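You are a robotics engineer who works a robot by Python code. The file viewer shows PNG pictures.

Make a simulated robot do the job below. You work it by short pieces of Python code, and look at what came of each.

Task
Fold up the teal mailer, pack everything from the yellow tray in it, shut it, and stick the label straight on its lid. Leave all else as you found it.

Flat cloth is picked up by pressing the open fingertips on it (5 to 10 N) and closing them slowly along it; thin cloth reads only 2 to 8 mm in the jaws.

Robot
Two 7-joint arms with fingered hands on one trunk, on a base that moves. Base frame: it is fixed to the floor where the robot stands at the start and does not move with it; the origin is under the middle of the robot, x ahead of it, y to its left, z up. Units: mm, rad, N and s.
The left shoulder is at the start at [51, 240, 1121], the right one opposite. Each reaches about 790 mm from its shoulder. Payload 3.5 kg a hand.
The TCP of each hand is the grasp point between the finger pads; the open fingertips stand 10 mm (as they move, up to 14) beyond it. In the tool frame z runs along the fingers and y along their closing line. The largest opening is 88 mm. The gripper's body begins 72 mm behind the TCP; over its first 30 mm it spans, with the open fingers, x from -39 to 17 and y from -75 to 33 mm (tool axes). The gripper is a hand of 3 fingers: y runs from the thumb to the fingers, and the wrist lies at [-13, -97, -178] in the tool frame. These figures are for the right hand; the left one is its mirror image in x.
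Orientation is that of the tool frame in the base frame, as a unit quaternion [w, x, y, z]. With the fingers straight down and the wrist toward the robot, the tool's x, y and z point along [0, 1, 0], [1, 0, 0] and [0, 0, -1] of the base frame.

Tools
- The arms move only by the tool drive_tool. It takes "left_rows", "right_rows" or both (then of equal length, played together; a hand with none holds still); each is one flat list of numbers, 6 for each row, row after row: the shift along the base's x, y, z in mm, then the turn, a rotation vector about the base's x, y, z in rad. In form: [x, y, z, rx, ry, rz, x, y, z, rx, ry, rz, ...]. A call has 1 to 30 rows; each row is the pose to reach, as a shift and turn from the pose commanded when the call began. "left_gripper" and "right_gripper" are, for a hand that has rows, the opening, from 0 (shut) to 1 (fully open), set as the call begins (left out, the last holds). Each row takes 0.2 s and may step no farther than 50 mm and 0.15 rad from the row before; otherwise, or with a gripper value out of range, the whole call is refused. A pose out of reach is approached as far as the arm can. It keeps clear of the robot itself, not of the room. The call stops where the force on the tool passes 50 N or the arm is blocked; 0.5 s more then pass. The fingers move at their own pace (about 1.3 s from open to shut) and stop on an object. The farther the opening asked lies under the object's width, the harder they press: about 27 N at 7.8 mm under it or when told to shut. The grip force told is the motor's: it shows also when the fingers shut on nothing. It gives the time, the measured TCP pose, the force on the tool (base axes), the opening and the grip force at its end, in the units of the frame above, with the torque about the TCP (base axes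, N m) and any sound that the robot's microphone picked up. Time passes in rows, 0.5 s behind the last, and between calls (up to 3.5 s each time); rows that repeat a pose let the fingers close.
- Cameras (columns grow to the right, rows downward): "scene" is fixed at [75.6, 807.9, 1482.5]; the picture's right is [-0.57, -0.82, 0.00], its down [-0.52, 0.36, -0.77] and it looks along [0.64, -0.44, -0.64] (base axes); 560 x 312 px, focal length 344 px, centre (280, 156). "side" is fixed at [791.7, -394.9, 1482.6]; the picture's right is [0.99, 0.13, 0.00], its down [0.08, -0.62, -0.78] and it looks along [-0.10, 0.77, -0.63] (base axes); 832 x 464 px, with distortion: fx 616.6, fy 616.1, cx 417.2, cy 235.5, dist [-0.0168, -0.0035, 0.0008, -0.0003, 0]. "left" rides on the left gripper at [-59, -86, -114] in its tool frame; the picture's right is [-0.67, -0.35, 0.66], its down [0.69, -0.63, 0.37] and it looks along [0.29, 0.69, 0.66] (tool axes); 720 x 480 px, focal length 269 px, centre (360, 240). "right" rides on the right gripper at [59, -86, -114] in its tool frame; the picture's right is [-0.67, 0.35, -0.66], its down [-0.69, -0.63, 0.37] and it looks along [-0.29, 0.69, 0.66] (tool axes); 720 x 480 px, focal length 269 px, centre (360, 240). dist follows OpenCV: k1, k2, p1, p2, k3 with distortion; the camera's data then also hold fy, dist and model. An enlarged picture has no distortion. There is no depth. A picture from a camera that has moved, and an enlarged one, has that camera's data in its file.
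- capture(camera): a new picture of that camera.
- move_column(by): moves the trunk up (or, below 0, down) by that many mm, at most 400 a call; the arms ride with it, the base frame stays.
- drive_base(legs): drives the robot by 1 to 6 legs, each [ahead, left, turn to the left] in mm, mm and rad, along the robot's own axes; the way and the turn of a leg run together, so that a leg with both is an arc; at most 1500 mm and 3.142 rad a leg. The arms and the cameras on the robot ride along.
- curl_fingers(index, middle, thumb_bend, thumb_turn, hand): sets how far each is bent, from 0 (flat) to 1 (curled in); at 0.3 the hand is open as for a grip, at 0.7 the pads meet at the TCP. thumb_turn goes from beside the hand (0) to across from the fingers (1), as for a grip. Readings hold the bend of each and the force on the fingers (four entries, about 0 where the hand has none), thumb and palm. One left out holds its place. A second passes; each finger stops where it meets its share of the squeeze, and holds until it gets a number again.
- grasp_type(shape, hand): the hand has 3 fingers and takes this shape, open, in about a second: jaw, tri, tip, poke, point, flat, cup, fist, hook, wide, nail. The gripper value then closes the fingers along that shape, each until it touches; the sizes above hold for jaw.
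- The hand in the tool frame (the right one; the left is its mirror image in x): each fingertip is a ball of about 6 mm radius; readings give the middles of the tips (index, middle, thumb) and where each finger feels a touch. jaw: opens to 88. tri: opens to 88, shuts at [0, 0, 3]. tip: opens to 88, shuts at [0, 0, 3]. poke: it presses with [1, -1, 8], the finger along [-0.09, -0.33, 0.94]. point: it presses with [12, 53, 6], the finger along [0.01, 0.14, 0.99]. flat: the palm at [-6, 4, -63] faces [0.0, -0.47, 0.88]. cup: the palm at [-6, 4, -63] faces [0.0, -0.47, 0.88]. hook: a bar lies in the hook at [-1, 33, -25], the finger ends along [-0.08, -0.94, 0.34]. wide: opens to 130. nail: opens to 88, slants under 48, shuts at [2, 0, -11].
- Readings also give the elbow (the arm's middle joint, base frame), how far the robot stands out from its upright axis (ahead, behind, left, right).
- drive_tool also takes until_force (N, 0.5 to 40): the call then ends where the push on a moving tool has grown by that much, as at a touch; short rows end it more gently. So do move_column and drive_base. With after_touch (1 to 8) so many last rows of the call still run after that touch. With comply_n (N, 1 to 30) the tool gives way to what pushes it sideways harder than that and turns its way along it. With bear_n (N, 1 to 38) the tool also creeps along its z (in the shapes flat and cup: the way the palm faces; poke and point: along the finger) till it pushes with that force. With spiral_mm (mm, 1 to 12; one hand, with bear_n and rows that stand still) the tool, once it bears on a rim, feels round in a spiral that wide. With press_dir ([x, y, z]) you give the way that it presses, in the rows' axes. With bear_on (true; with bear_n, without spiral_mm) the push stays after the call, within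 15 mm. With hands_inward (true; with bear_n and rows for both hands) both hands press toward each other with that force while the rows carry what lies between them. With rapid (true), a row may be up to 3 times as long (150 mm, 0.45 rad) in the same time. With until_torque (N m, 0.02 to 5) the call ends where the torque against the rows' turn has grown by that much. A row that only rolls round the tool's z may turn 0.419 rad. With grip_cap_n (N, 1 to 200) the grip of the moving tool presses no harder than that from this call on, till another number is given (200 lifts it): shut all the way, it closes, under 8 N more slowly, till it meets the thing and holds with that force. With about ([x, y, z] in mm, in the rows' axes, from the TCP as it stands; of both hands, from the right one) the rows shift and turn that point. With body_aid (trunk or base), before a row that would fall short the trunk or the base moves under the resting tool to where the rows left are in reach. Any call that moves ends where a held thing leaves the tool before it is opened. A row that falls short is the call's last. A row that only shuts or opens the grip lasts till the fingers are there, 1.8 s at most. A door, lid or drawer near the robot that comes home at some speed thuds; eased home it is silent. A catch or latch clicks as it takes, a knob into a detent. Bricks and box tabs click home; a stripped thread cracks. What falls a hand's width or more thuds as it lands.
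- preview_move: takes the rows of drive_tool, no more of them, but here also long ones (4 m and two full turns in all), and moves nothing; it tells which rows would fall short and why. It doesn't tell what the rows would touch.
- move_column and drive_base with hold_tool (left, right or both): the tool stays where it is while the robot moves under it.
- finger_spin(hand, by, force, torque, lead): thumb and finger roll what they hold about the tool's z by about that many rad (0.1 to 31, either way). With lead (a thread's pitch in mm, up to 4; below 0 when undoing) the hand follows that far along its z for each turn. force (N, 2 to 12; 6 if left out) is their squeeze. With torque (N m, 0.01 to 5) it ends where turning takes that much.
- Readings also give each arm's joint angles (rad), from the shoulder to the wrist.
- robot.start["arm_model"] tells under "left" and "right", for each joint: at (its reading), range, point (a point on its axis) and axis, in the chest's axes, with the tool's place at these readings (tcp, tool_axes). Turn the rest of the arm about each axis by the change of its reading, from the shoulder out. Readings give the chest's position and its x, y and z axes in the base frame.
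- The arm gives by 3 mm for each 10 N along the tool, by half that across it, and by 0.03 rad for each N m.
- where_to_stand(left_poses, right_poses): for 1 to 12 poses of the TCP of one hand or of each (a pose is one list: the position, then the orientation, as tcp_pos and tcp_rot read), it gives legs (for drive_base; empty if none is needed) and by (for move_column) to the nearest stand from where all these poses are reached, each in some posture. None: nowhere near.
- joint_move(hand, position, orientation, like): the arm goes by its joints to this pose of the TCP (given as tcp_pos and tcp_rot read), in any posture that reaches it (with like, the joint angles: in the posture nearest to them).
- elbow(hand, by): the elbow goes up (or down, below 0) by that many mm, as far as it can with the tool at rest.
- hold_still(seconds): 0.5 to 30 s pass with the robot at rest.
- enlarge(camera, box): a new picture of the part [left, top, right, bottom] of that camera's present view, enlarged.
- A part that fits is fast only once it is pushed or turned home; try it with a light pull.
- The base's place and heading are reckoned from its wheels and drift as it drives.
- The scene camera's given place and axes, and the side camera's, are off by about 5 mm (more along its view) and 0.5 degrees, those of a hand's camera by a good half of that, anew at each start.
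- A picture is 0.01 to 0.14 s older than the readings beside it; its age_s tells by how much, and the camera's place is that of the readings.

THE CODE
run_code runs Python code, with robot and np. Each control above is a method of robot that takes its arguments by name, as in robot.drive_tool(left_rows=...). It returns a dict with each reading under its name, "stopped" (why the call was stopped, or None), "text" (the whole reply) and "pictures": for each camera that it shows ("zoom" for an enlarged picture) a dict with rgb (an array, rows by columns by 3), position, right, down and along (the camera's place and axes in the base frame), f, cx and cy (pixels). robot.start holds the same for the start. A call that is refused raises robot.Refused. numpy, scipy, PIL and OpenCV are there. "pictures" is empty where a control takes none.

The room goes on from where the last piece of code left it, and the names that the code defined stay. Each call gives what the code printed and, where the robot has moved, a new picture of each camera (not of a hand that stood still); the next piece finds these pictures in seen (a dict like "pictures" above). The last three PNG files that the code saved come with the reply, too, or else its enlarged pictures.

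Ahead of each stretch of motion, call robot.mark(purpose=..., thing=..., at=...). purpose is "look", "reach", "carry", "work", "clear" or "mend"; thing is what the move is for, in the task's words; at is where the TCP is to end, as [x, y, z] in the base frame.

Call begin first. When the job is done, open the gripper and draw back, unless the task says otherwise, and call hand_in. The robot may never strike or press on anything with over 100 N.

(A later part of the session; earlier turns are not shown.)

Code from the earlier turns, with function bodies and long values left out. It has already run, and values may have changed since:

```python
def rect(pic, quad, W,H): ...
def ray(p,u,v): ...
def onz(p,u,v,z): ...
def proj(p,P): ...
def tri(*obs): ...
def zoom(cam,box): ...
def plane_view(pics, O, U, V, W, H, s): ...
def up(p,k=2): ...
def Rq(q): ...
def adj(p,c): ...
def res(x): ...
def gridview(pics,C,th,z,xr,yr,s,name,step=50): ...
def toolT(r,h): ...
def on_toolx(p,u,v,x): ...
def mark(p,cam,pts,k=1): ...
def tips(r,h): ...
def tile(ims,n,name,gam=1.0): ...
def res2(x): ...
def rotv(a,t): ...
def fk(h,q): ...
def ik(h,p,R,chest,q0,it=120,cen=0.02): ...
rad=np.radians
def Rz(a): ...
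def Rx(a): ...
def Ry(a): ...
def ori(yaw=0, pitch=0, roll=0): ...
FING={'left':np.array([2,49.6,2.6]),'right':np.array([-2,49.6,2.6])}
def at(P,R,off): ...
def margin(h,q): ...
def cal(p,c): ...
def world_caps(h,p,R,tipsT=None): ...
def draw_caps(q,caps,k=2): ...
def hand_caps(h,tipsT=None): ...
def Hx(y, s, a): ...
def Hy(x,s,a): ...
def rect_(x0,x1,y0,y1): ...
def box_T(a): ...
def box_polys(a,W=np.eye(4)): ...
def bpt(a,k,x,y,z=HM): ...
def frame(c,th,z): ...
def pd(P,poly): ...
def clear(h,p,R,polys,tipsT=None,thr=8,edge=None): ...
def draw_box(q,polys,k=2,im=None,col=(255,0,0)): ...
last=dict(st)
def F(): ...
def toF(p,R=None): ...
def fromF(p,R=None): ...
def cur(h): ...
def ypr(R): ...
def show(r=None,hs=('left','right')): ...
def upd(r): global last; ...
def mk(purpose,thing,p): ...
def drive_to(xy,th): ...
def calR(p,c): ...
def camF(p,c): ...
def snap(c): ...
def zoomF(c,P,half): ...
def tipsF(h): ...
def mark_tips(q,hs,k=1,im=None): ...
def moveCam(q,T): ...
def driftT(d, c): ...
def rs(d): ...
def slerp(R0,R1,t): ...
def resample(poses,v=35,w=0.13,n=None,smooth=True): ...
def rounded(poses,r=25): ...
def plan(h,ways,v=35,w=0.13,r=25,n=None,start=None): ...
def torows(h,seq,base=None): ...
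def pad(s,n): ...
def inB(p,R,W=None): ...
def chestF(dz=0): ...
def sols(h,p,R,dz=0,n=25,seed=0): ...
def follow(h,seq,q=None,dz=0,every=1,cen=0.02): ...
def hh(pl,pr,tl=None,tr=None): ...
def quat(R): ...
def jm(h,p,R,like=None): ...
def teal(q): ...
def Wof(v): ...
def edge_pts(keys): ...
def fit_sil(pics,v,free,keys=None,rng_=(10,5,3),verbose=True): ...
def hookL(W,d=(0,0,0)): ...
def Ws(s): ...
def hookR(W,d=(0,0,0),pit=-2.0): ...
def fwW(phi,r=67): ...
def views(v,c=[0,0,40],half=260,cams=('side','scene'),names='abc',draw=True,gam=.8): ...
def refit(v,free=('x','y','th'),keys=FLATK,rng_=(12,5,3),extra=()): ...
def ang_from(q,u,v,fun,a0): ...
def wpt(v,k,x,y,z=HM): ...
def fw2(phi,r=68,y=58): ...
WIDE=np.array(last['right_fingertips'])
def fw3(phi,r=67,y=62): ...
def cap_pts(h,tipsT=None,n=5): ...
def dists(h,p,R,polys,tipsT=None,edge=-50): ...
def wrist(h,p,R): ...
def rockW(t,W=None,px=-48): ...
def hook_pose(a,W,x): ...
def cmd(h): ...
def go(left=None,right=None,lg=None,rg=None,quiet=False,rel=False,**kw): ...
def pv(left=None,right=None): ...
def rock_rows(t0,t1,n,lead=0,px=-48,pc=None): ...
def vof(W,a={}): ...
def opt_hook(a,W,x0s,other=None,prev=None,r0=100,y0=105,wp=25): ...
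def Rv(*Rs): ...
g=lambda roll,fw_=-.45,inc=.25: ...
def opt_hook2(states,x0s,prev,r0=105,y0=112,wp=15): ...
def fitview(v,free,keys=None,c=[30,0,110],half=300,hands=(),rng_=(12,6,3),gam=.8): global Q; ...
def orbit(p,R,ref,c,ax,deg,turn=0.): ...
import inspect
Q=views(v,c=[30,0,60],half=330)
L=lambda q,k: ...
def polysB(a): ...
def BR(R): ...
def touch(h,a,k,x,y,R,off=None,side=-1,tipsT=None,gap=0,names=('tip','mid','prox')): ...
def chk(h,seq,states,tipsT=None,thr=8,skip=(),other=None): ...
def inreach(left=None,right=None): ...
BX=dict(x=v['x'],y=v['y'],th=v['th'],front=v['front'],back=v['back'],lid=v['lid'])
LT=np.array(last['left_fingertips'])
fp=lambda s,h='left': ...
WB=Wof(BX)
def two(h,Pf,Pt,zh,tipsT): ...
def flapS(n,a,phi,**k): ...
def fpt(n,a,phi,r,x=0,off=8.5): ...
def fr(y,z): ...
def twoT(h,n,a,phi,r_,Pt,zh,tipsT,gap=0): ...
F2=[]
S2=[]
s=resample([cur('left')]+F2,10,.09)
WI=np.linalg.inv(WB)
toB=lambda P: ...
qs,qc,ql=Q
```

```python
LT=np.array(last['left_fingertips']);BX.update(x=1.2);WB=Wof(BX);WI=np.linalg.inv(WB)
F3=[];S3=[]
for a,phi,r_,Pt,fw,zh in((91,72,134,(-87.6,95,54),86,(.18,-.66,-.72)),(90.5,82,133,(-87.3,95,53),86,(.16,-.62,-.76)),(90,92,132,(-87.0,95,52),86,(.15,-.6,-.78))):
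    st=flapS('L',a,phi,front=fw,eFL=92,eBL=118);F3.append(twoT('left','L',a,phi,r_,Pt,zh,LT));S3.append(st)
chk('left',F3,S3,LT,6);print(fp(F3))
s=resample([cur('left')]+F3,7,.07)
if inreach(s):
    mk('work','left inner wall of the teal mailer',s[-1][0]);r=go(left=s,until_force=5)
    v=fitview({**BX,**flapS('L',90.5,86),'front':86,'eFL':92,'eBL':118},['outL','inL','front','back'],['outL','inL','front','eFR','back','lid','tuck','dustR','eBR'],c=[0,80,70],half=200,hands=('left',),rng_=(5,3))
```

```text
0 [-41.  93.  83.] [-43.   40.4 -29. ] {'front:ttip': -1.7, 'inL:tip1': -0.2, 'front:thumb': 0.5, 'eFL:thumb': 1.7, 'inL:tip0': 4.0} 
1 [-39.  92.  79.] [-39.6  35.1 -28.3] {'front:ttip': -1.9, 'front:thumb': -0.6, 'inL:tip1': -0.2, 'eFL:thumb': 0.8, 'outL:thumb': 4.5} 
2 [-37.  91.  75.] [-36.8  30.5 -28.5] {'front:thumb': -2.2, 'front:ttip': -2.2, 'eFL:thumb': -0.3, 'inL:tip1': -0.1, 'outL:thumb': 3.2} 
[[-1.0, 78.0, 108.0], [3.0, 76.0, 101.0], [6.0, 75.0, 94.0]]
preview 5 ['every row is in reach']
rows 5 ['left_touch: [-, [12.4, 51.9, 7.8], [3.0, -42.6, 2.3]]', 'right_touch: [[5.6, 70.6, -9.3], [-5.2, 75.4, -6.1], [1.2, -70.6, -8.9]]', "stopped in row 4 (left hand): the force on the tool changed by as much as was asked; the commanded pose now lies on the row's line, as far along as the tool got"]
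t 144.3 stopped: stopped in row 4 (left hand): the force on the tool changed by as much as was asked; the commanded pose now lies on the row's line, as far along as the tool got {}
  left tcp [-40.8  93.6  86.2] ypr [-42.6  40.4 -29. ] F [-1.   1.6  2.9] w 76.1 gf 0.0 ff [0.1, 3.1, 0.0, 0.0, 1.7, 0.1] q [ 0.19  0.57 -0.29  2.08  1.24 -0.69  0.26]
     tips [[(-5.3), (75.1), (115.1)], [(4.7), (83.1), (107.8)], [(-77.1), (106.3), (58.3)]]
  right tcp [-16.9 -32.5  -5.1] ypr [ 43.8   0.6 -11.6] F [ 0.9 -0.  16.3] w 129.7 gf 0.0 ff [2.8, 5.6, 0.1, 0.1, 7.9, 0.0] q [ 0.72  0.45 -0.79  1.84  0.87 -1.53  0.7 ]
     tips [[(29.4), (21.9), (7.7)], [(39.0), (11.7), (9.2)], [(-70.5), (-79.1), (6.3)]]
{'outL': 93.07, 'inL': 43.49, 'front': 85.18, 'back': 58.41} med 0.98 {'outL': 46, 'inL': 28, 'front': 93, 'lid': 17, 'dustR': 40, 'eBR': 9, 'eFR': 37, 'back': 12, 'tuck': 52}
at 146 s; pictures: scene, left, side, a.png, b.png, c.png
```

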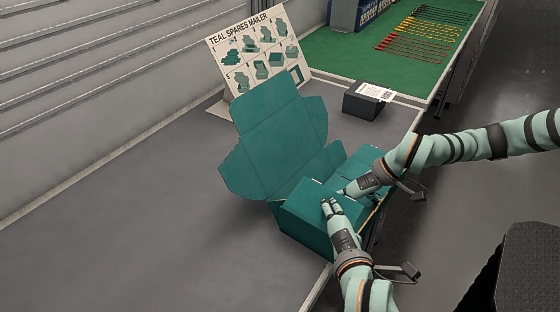

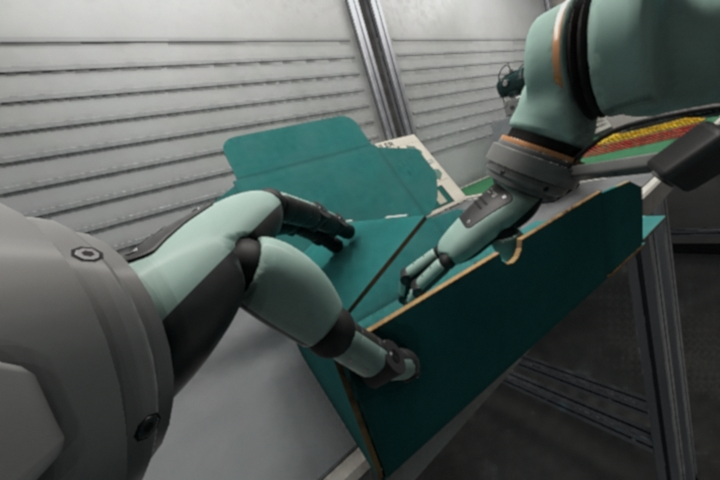

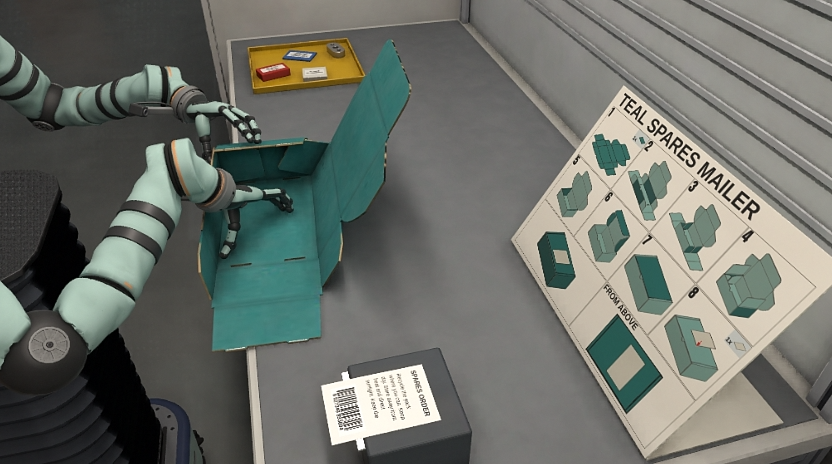

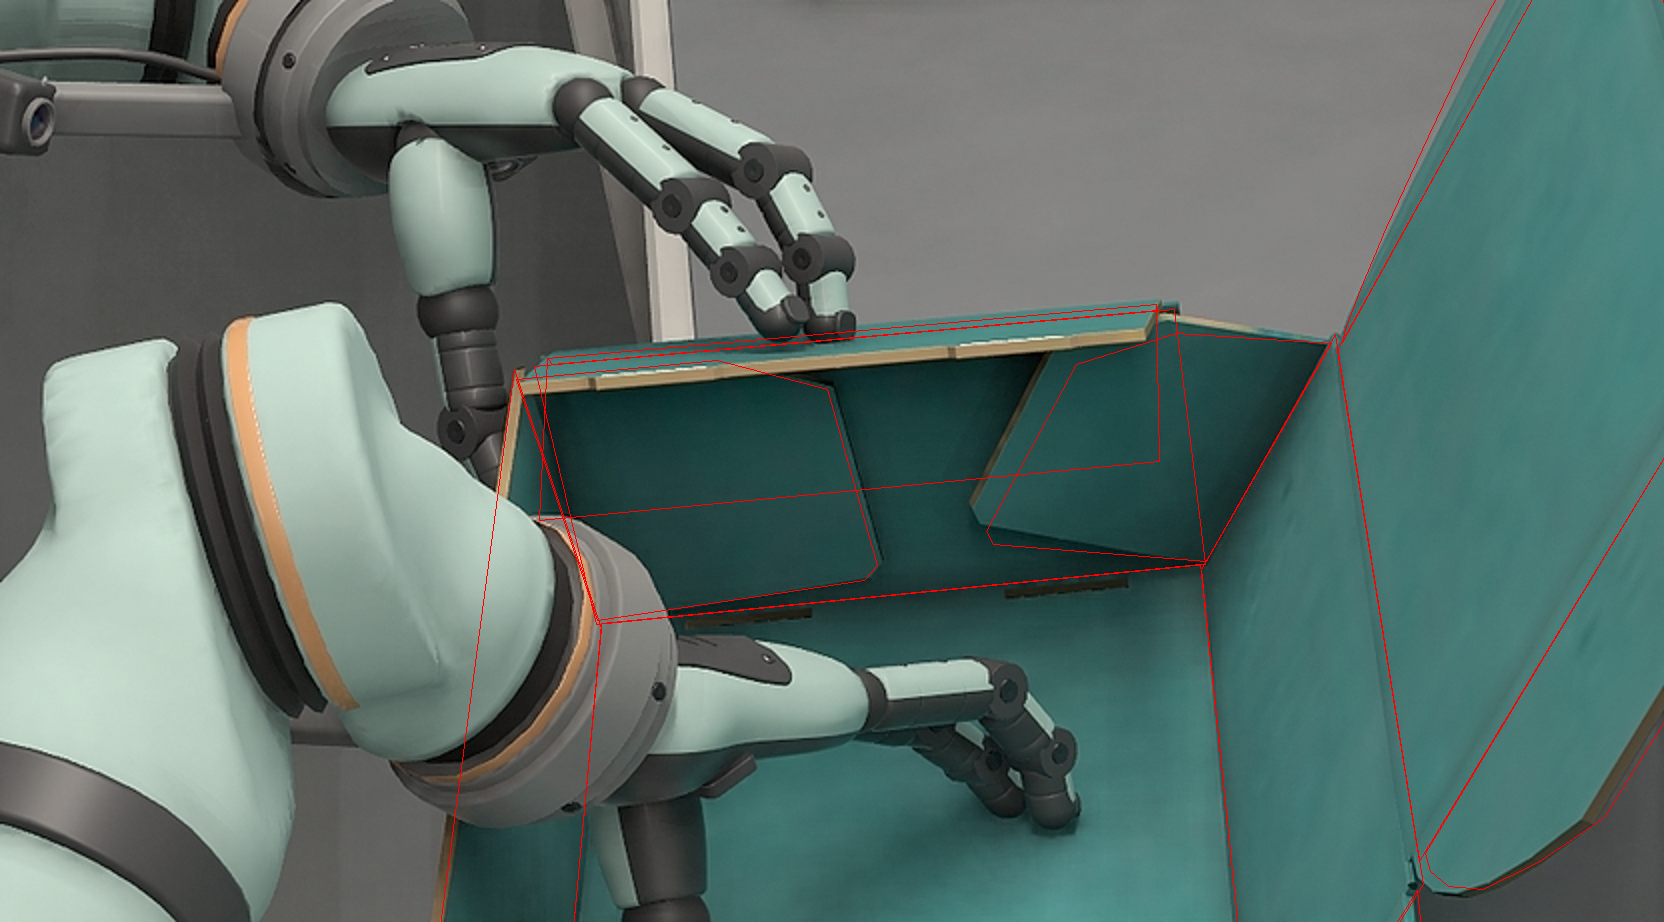

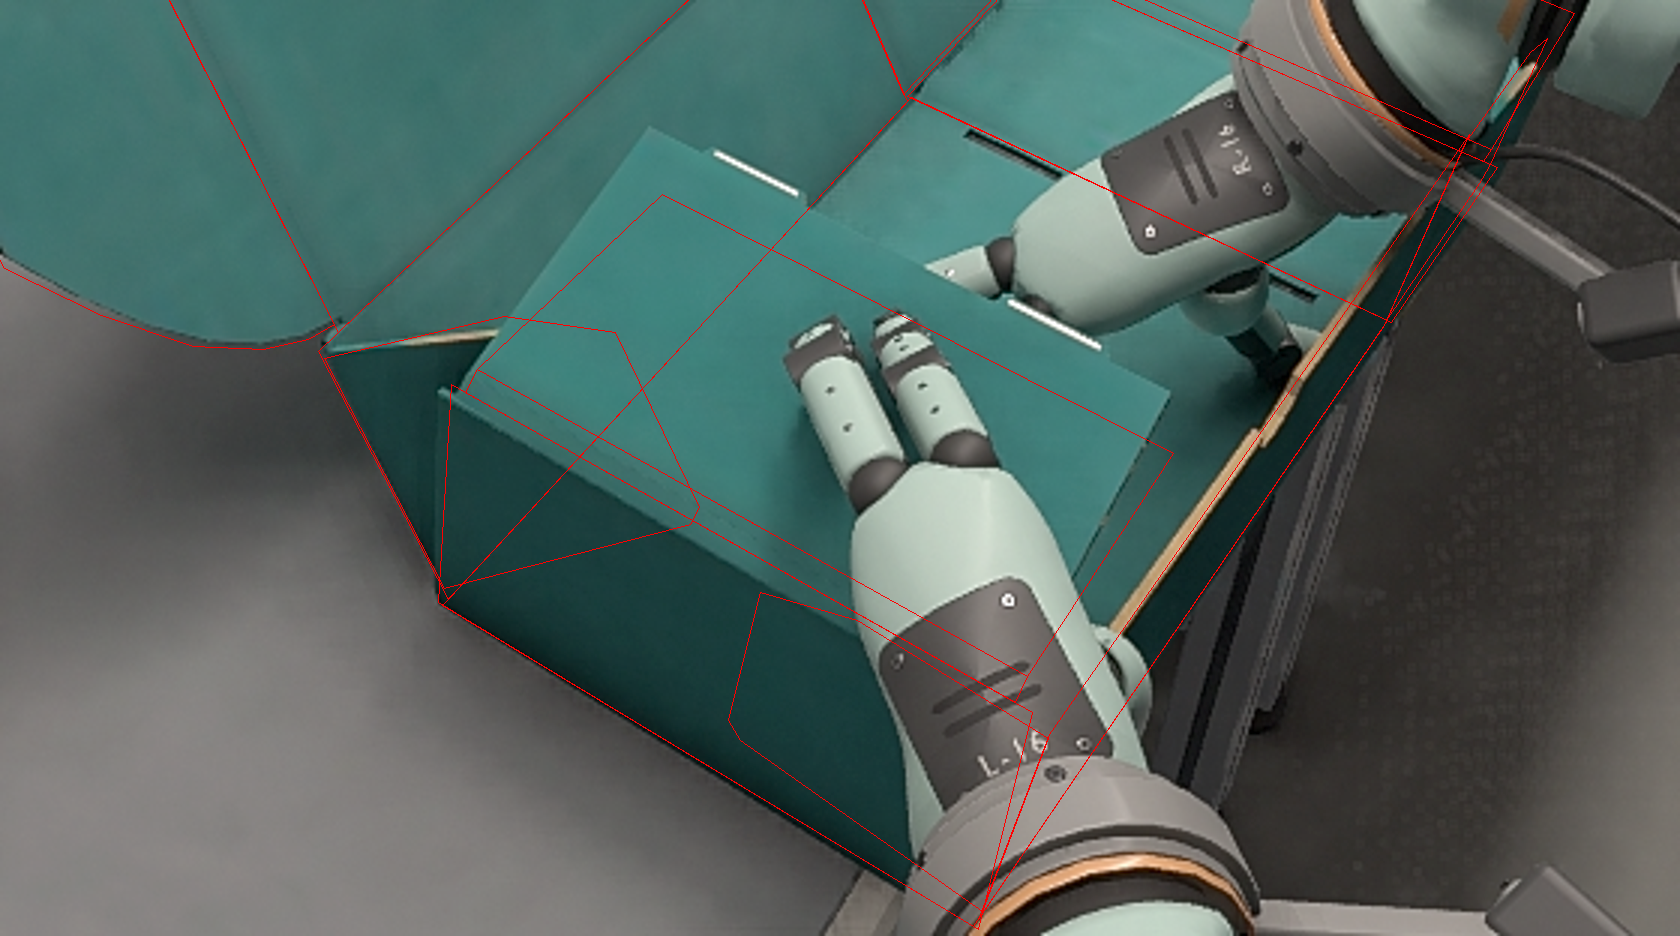

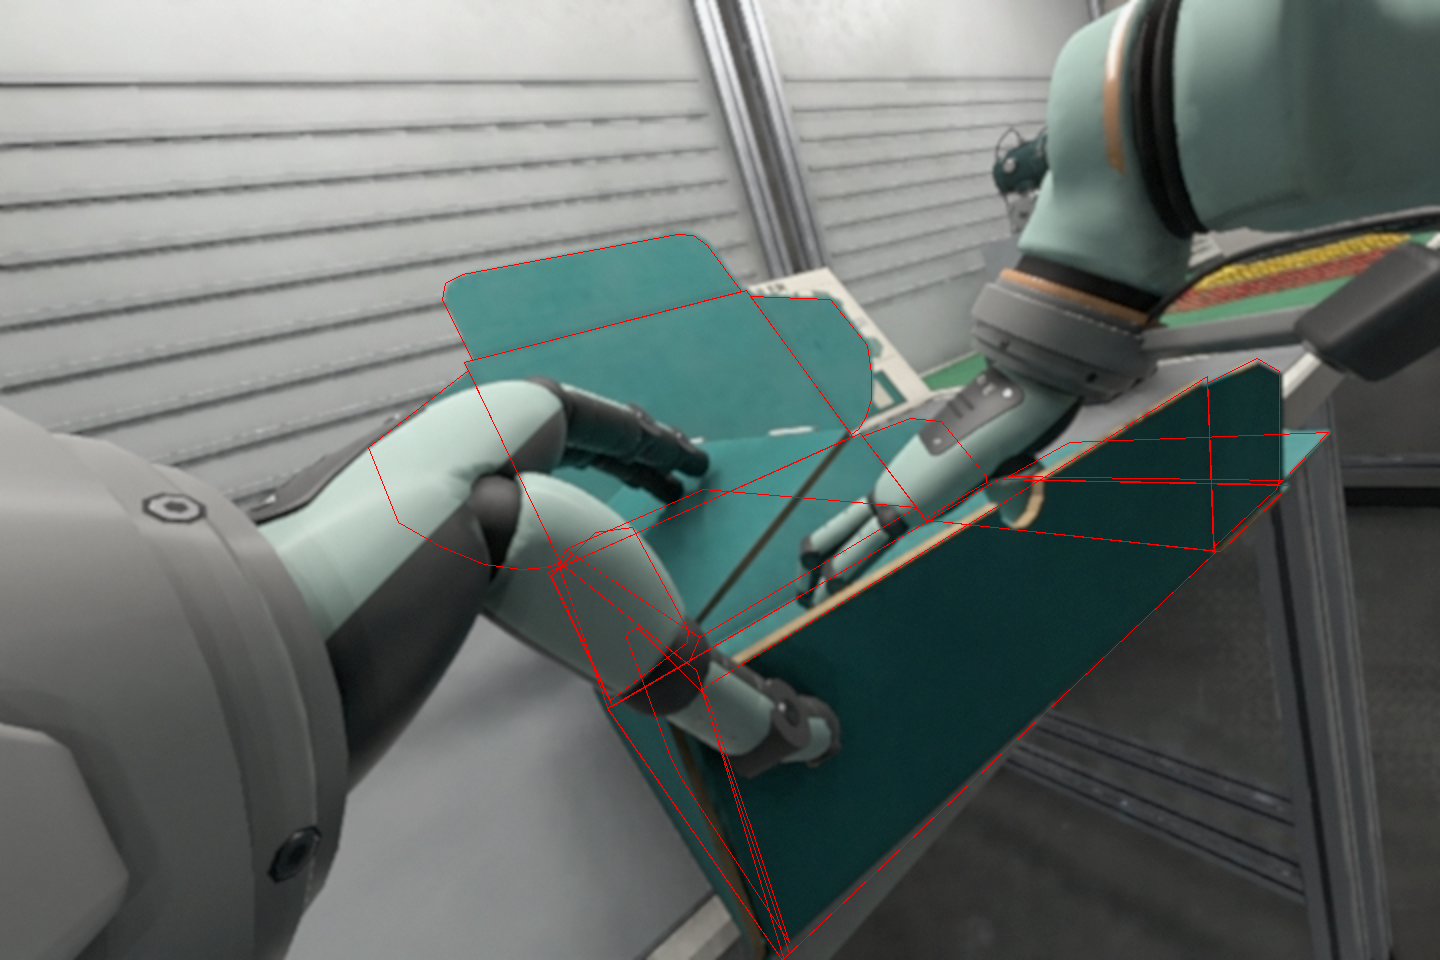

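```python
BX.update(x=0.6,back=58.2,front=85,eFL=95,eBL=107,**flapS('L',91,67));WB=Wof(BX);WI=np.linalg.inv(WB)
RT=LT*[-1,1,1];RT=np.array([[5,49.3,2.2],[-9.2,49.7,2.9],[0,-50.3,1.4]]);FR=FING['right'];RW=np.array(last['right_fingertips'])
PB=[];SB=[]
for w,y,z in((58,(.87,-.12,-.48),(.2,.96,-.15)),(68,(.9,-.14,-.4),(.2,.96,-.15)),(79,(.93,-.17,-.32),(.2,.96,-.17)),(90,(.95,-.2,-.24),(.18,.96,-.2))):
    st=dict(back=w,lid=2 if w>60 else 0,eBL=107 if w<70 else 92,dustR=0);p,R=touch('right',st,'lid',77+104,-108,BR(fr(y,z)),tipsT=RT);PB.append((p,R));SB.append(st)
chk('right',PB,SB,RT,10);print(fp(PB,'right'))
pr,Rr=cur('right');Rb=PB[0][1];FWD=WIDE[:2].mean(0)
out=at(inB([165,-208,78],np.eye(3))[0],slerp(Rr,Rb,.9),FWD)
ways=[(pr+[8,-4,28],Rr),(pr+[14,-70,62],slerp(Rr,Rb,.2)),at([75,-205,75],slerp(Rr,Rb,.58),FWD),at([125,-228,78],slerp(Rr,Rb,.8),FWD),out]
sR=plan('right',ways,v=26,w=.11,r=20);chk('right',sR,[{}]*len(sR),RW,12)
inreach(right=sR+resample([out]+PB,25,.1));q=follow('right',sR+PB,every=3)
```

```text
0 [  90. -105.  111.] [-90.  -79.5  60.8] {'dustR:mid0': -8.5, 'dustR:prox0': -5.0, 'dustR:tip0': -3.3, 'dustR:prox1': -0.4, 'lid:tip0': -0.2} 
1 [  71. -103.  117.] [-86.4 -74.9  65.4] {'dustR:mid0': -8.6, 'dustR:prox0': -4.9, 'dustR:tip0': -3.3, 'dustR:prox1': -2.2, 'dustR:mid1': -1.5} 
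2 [  52. -100.  120.] [-78.5 -65.5  69.4] {'dustR:mid0': -8.6, 'dustR:prox0': -6.3, 'dustR:prox1': -4.0, 'dustR:mid1': -2.9, 'dustR:tip0': -1.8} 
3 [ 32. -97. 120.] [-65.7 -51.   72. ] {'dustR:prox0': -8.4, 'dustR:mid0': -8.0, 'dustR:prox1': -6.3, 'dustR:mid1': -3.7, 'lid:tip1': -0.2} 
[[132.0, -112.0, 85.0], [115.0, -111.0, 95.0], [97.0, -109.0, 102.0], [78.0, -108.0, 106.0]]
0 [-10. -38.  18.] [ 43.4   0.7 -11. ] {} 
1 [ -7. -54.  32.] [40.2  1.8 -6.2] {} 
2 [ -6. -71.  40.] [36.9  2.6 -1.2] {} 
3 [ -4. -87.  49.] [33.7  3.2  3.9] {} 
4 [  -3. -102.   55.] [30.5  3.4  9. ] {} 
5 [  -2. -116.   59.] [27.3  3.4 14.2] {} 
6 [  -1. -129.   61.] [24.   3.1 19.3] {} 
7 [  -1. -142.   64.] [20.5  2.4 24.4] {} 
8 [   0. -155.   66.] [16.8  1.4 29.4] {} 
9 [   1. -168.   68.] [12.8 -0.1 34.4] {} 
10 [   2. -181.   70.] [ 8.4 -2.2 39.2] {} 
11 [   4. -192.   73.] [ 3.4 -4.9 43.9] {} 
12 [  11. -199.   76.] [-2.4 -8.4 48.4] {} 
13 [  21. -203.   80.] [ -9.2 -13.1  52.6] {} 
14 [  33. -205.   85.] [-17.3 -19.   56.4] {} 
15 [  45. -207.   90.] [-26.9 -26.6  59.6] {} 
16 [  58. -206.   94.] [-38.2 -35.9  62.1] {} 
17 [  72. -199.   99.] [-51.1 -46.6  63.5] {} 
18 [  87. -190.  103.] [-64.6 -58.2  63.8] {} 
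preview 26 ['every row is in reach']
   0 [ 0.8   0.51 -0.82  1.85  0.95 -1.53  0.76] m 0.66 err 0 elb [-235. -335.  132.]
   3 [ 0.82  0.76 -0.77  1.91  1.18 -1.34  0.89] m 0.6 err 0 elb [-243. -398.  172.]
   6 [ 0.75  0.91 -0.7   1.89  1.35 -1.13  0.92] m 0.62 err 0 elb [-270. -440.  189.]
   9 [ 0.64  1.01 -0.59  1.84  1.54 -0.97  0.9 ] m 0.67 err 0 elb [-301. -465.  192.]
   12 [ 0.51  0.98 -0.42  1.75  1.73 -0.96  0.9 ] m 0.76 err 0 elb [-326. -467.  173.]
   15 [ 0.49  0.78 -0.22  1.6   1.77 -1.1   1.04] m 0.91 err 0 elb [-319. -431.  133.]
   18 [ 0.54  0.57 -0.08  1.48  1.68 -1.15  1.26] m 0.98 err 0 elb [-297. -382.  107.]
   21 [ 0.42  0.43 -0.19  1.82  1.19 -0.94  1.6 ] m 0.7 err 0 elb [-330. -346.   69.]
   22 [ 0.35  0.4  -0.19  1.92  1.08 -0.95  1.6 ] m 0.59 err 0 elb [-349. -342.   58.]
at 149 s; pictures: scene, side
```

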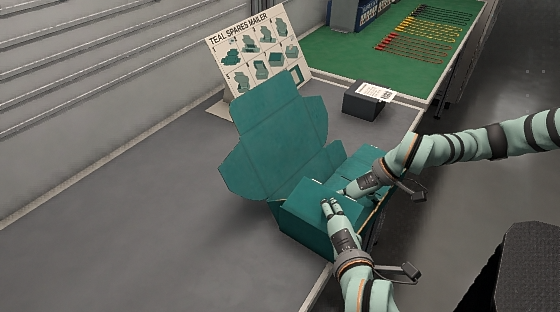

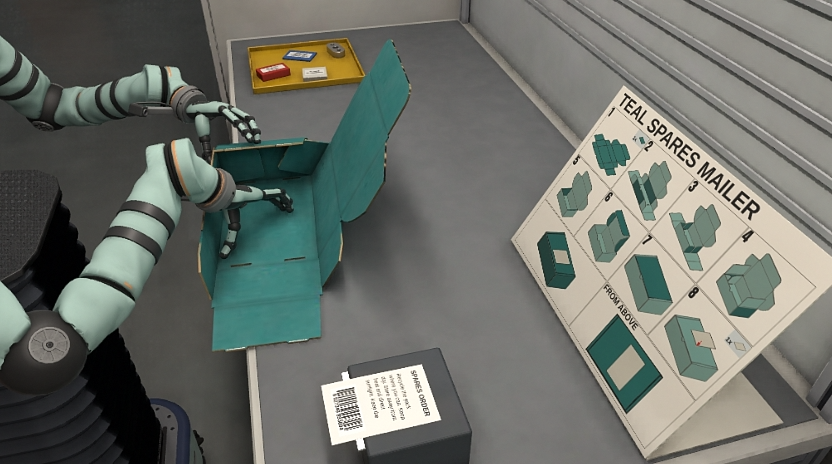

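```python
PB=[];SB=[]
for w,y,z in((58,(.86,.14,-.49),(-.2,.97,-.06)),(68,(.9,.14,-.4),(-.2,.97,-.08)),(79,(.94,.14,-.3),(-.2,.97,-.1)),(90,(.97,.14,-.2),(-.2,.97,-.12))):
    st=dict(back=w,lid=2 if w>60 else 0,eBL=107 if w<70 else 92,dustR=0);p,R=touch('right',st,'lid',77+104,-106,BR(fr(y,z)),tipsT=RT);PB.append((p,R));SB.append(st)
chk('right',PB,SB,RT,10);print(fp(PB,'right'))
Rb=PB[0][1]
out=at(inB([170,-205,78],np.eye(3))[0],slerp(Rr,Rb,.92),FWD)
ways=[(pr+[8,-4,28],Rr),(pr+[14,-70,62],slerp(Rr,Rb,.18)),at([78,-205,75],slerp(Rr,Rb,.52),FWD),at([125,-230,78],slerp(Rr,Rb,.76),FWD),out]
sR=plan('right',ways,v=28,w=.13,r=20);chk('right',sR[::2],[{}]*len(sR),RW,12)
if inreach(right=sR+resample([out]+PB,25,.1)):
    mk('reach','back wall of the teal mailer',out[0]);r=go(right=sR)
    v=fitview({**BX},['x','y','th','front','back'],['floor','outR','inR','front','eFR','back','lid','tuck','dustR','dustL','eBR'],c=[20,0,70],half=330,hands=('right',),rng_=(8,4,3))
```

```text
0 [  90. -116.  111.] [-76.4 -82.6  60.4] {'dustR:prox0': -9.0, 'dustR:mid0': -4.1, 'lid:tip0': -0.0, 'dustR:tip0': -0.0, 'lid:tip1': 1.2} 
1 [  71. -115.  117.] [-72.2 -78.   65.7] {'dustR:prox0': -8.7, 'dustR:mid0': -3.0, 'lid:tip1': -0.1, 'lid:tip0': 0.2, 'dustR:tip0': 0.3} 
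2 [  50. -113.  119.] [-65.1 -70.4  71.4] {'dustR:prox0': -8.9, 'dustR:mid0': -1.3, 'lid:tip1': -0.2, 'dustR:tip1': 0.4, 'lid:tip0': 1.3} 
3 [  30. -112.  118.] [-52.7 -57.5  76.3] {'dustR:prox0': -6.9, 'lid:tip1': -0.1, 'dustR:tip1': 0.6, 'dustR:mid0': 0.7, 'dustR:palm': 0.8} 
[[132.0, -110.0, 85.0], [115.0, -109.0, 96.0], [97.0, -107.0, 102.0], [78.0, -106.0, 106.0]]
0 [-10. -38.  19.] [ 43.4   0.6 -10.9] {} 
1 [ -5. -82.  46.] [37.2  1.2  0.9] {} 
2 [  -1. -125.   60.] [30.6  0.4 13.4] {} 
3 [   2. -166.   67.] [23.3 -2.1 25.6] {} 
4 [   7. -205.   73.] [14.3 -6.8 37.4] {} 
5 [  26. -221.   82.] [  2.  -15.2  48.3] {} 
6 [  50. -225.   93.] [-16.1 -29.7  57.2] {} 
7 [  76. -214.  103.] [-42.4 -52.6  62.2] {} 
preview 23 ['every row is in reach']
rows 16 ['left_touch: [-, [11.5, 50.7, 9.5], [1.7, -41.9, 1.8]]']
t 155.6 stopped: None {}
  left tcp [-40.2  92.2  84.9] ypr [-42.5  40.2 -29.1] F [0.5 0.4 1.5] w 75.3 gf 0.1 ff [0.0, 2.6, 0.0, 0.1, 0.3, 0.1] q [ 0.18  0.57 -0.29  2.09  1.24 -0.7   0.26]
     tips [[(-4.6), (73.7), (113.6)], [(4.5), (81.4), (107.0)], [(-75.7), (104.1), (58.7)]]
  right tcp [  91.6 -204.2  108.9] ypr [-56.9 -65.7  62.8] F [-0.5  0.2  0.8] w 129.1 gf 0.0 ff [0.0, 0.0, 0.1, 0.0, 0.1, 0.0] q [ 0.72  0.68 -0.2   1.17  2.15 -1.37  1.  ]
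     tips [[(159.1), (-208.1), (85.4)], [(155.1), (-210.4), (73.3)], [(30.3), (-224.1), (140.9)]]
{'x': 2.18, 'y': 4.74, 'th': -5.08, 'front': 86.26, 'back': 59.21} med 0.76 {'floor': 44, 'outR': 18, 'front': 74, 'eFR': 33, 'back': 16, 'lid': 54, 'tuck': 82, 'dustR': 73, 'dustL': 84, 'eBR': 34, 'inR': 59}
at 156 s; pictures: scene, right, left, side, a.png, b.png, c.png
```

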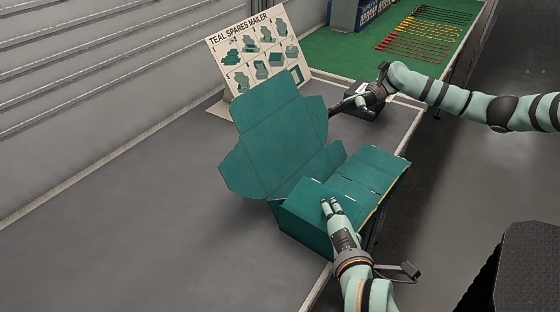

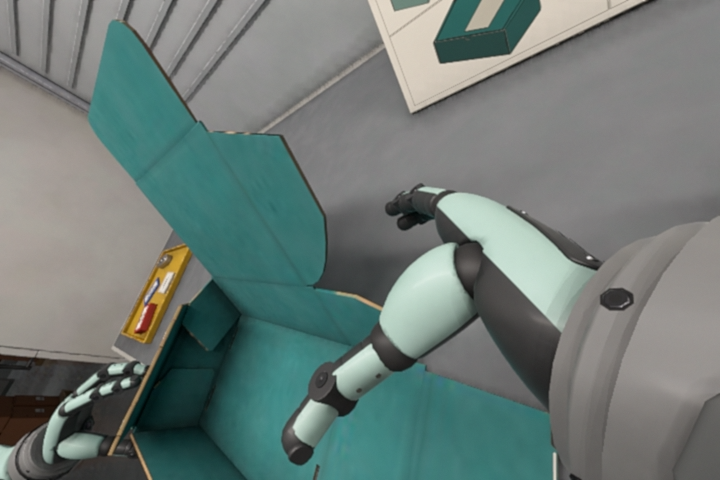

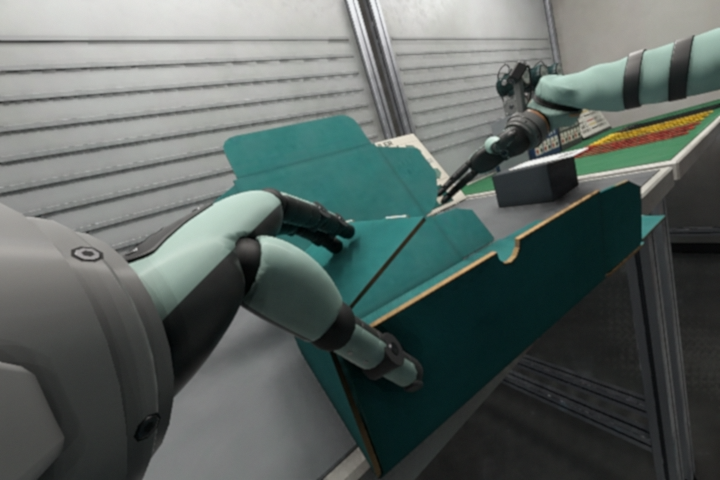

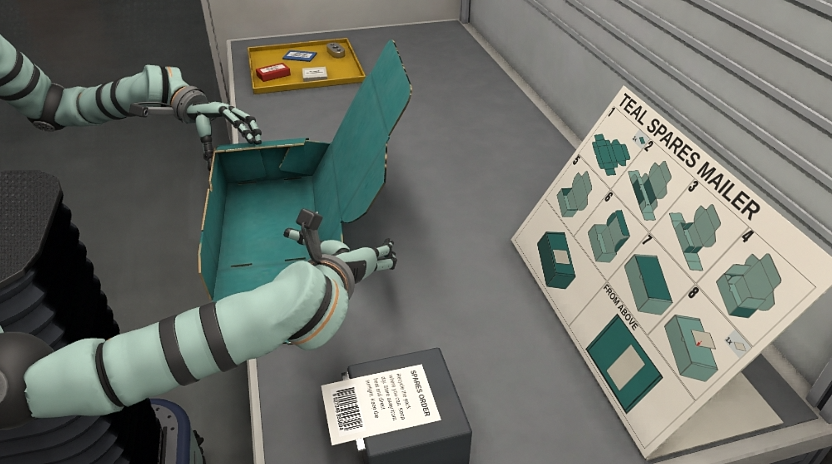

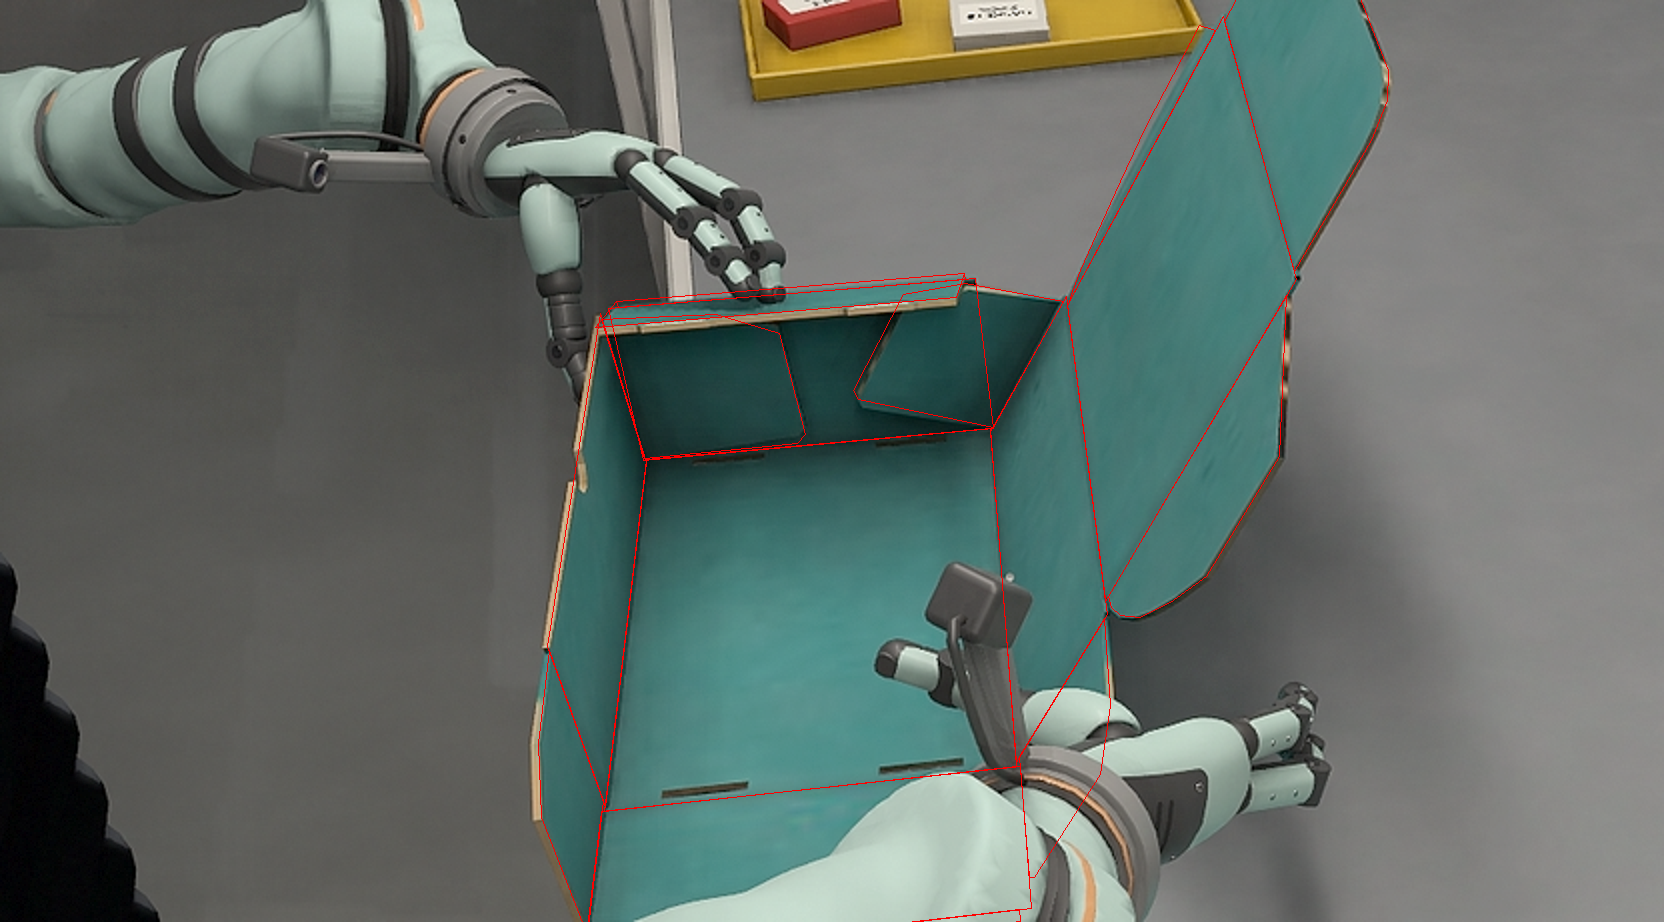

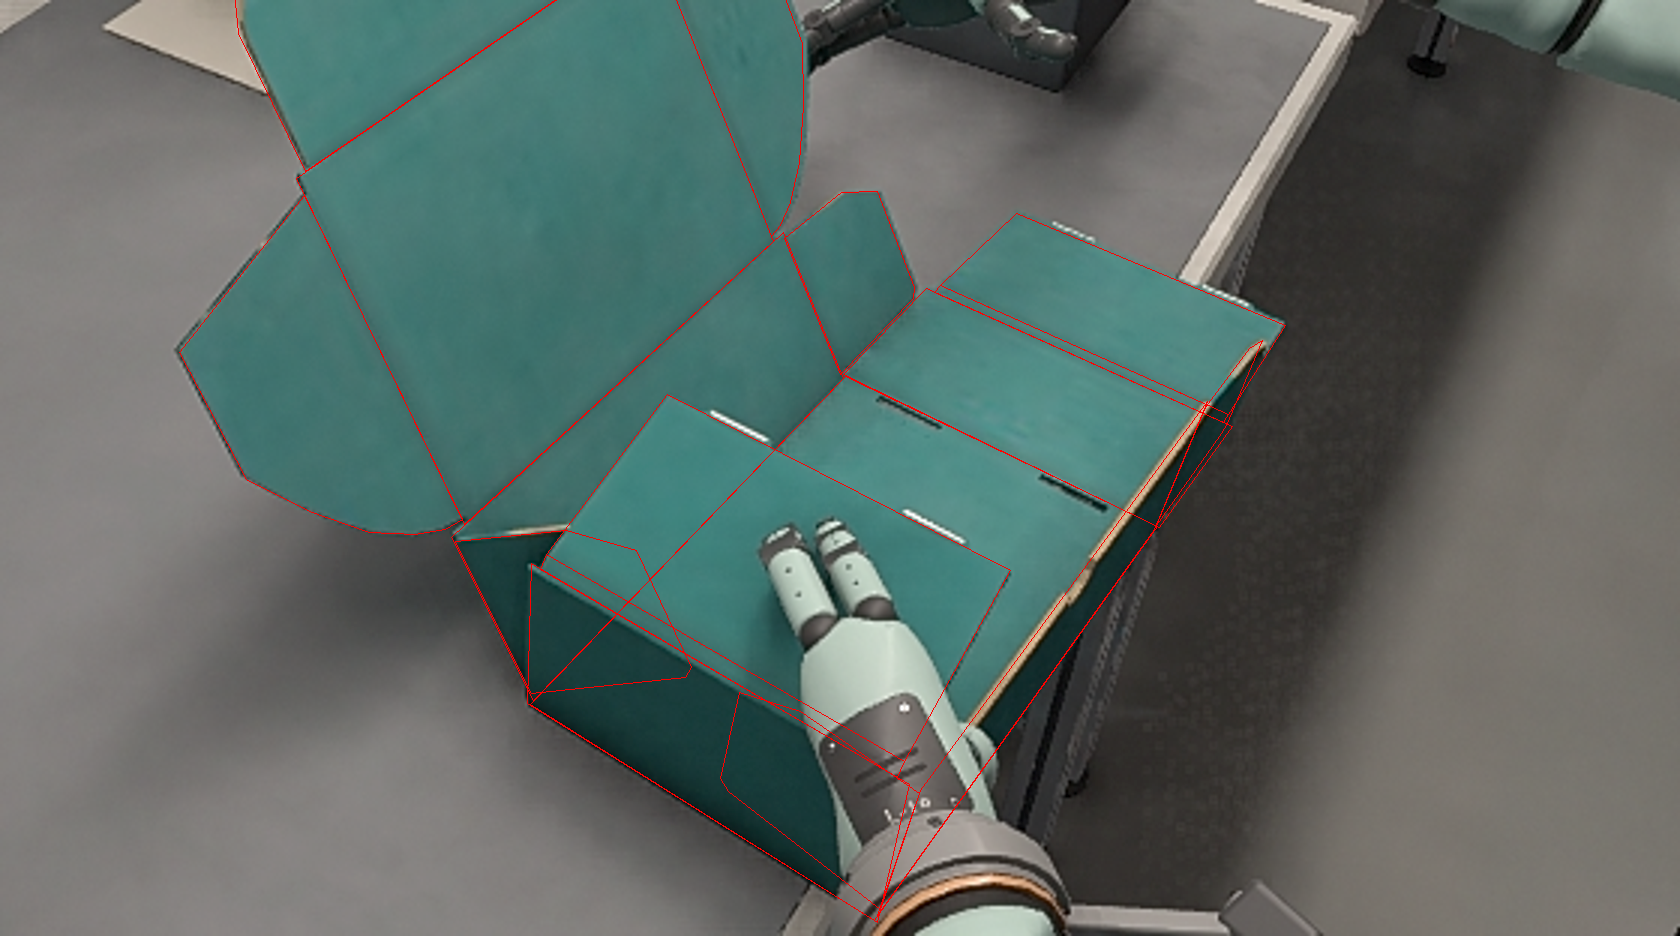

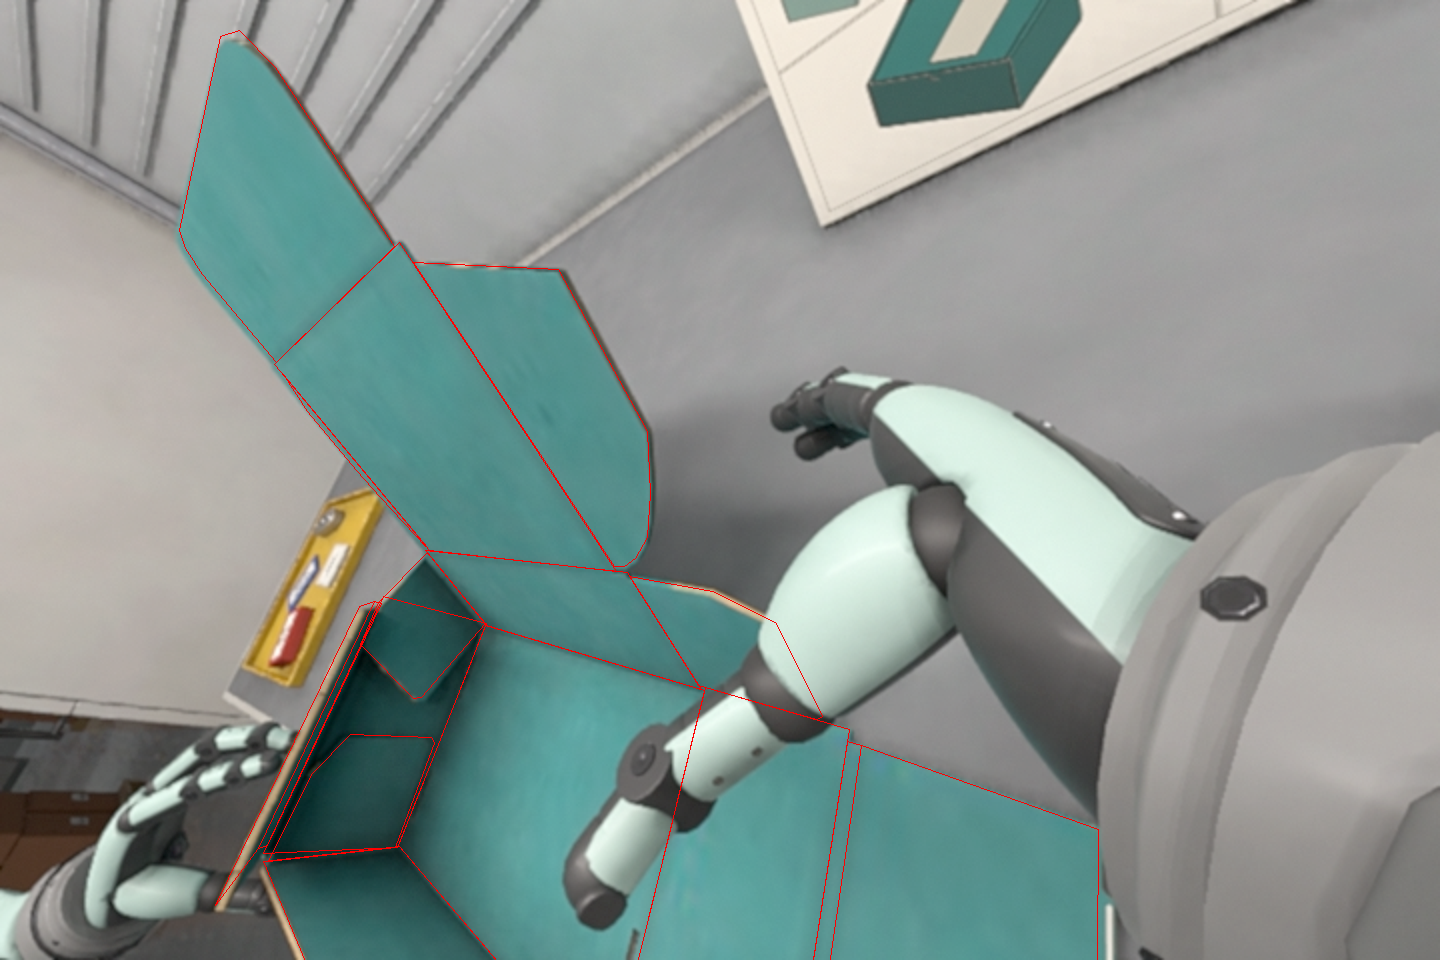

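```python
BX.update(x=v['x'],y=v['y'],th=v['th'],back=59,front=86);WB=Wof(BX);WI=np.linalg.inv(WB)
PB=[];SB=[]
for w,l,y,z in((59,0,(.86,-.08,-.5),(.08,.99,-.06)),(64,6,(.92,-.08,-.38),(.08,.99,-.08)),(76,6,(.97,-.08,-.22),(.08,.99,-.1)),(88,7,(1,-.08,-.03),(.08,.98,-.14))):
    st=dict(back=w,lid=l,eBL=107 if w<70 else 92,dustR=0,tuck=1);p,R=touch('right',st,'tuck',328,-72,BR(fr(y,z)),tipsT=RT);PB.append((p,R));SB.append(st)
chk('right',PB,SB,RT,14);print(fp(PB,'right'))
nb=BR(np.eye(3))@np.array([np.sin(rad(59)),0,-np.cos(rad(59))]);ey=WB[:3,1]
pr,Rr=cur('right');Rb=PB[0][1]
ways=[(PB[0][0]+nb*16-ey*128-[30,0,40],slerp(Rr,Rb,.7)),(PB[0][0]+nb*18-ey*70,Rb),(PB[0][0]+nb*14,Rb)]
sR=plan('right',ways,v=30,w=.13,r=25);chk('right',sR,[{}]*len(sR),RT,14)
sP=resample([sR[-1]]+PB,16,.1);print(len(sR),len(sP))
inreach(right=sR+sP);q=follow('right',sR+sP,every=3)
```

```text
0 [176. -82. 234.] [-93.8 -84.3  59.8] {'tuck:prox0': -0.1, 'tuck:mid0': 0.5, 'tuck:tip0': 8.7, 'tuck:prox1': 10.8, 'lid:prox1': 11.5} 
1 [138. -78. 249.] [-88.6 -79.5  67.2] {'tuck:prox0': -0.0, 'tuck:mid0': 0.6, 'tuck:tip0': 8.7, 'tuck:prox1': 10.1, 'tuck:tip1': 11.3} 
2 [ 86. -73. 259.] [-75.7 -66.5  76.1] {'tuck:prox0': -0.2, 'tuck:mid0': 0.4, 'tuck:tip0': 8.4, 'tuck:prox1': 9.6, 'tuck:tip1': 10.3} 
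3 [ 29. -68. 257.] [-21.5 -12.   81.7] {'tuck:prox0': -0.2, 'tuck:mid0': 1.0, 'tuck:tip0': 8.9, 'tuck:prox1': 9.9, 'tuck:tip1': 10.0} 
[[218.0, -87.0, 207.0], [183.0, -84.0, 228.0], [133.0, -79.0, 246.0], [78.0, -74.0, 254.0]]
0 [ 109. -206.  133.] [-65.4 -70.2  62.7] {} 
1 [ 127. -208.  157.] [-73.7 -74.5  62.2] {} 
2 [ 145. -207.  180.] [-81.6 -78.5  61.5] {} 
3 [ 161. -190.  199.] [-87.  -81.2  60.8] {} 
4 [ 175. -168.  213.] [-90.9 -83.   60.2] {} 
5 [ 185. -142.  223.] [-93.4 -84.1  59.8] {} 
6 [ 187. -113.  225.] [-93.8 -84.3  59.8] {} 
7 [188. -83. 226.] [-93.8 -84.3  59.8] {'tuck:prox0': 13.3} 
8 11
preview 19 ['every row is in reach']
   0 [ 0.74  0.55  0.01  1.18  1.97 -1.48  1.17] m 0.89 err 0 elb [-244. -369.  139.]
   3 [ 0.86  0.45  0.13  1.2   1.68 -1.42  1.45] m 0.85 err 0 elb [-214. -336.  153.]
   6 [ 0.95  0.36  0.    1.22  1.47 -1.25  1.62] m 0.76 err 0 elb [-193. -301.  164.]
   9 [ 0.91  0.38 -0.11  1.4   1.4  -1.18  1.75] m 0.78 err 0 elb [-203. -308.  153.]
   12 [ 0.8   0.41 -0.13  1.65  1.33 -1.14  1.76] m 0.82 err 0 elb [-227. -325.  131.]
   15 [ 0.68  0.42 -0.13  1.86  1.24 -1.12  1.74] m 0.65 err 0 elb [-254. -333.  109.]
   18 [ 0.56  0.41 -0.14  2.06  1.14 -1.08  1.67] m 0.46 err 0 elb [-285. -337.   87.]
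at 156 s; pictures: scene, side
```

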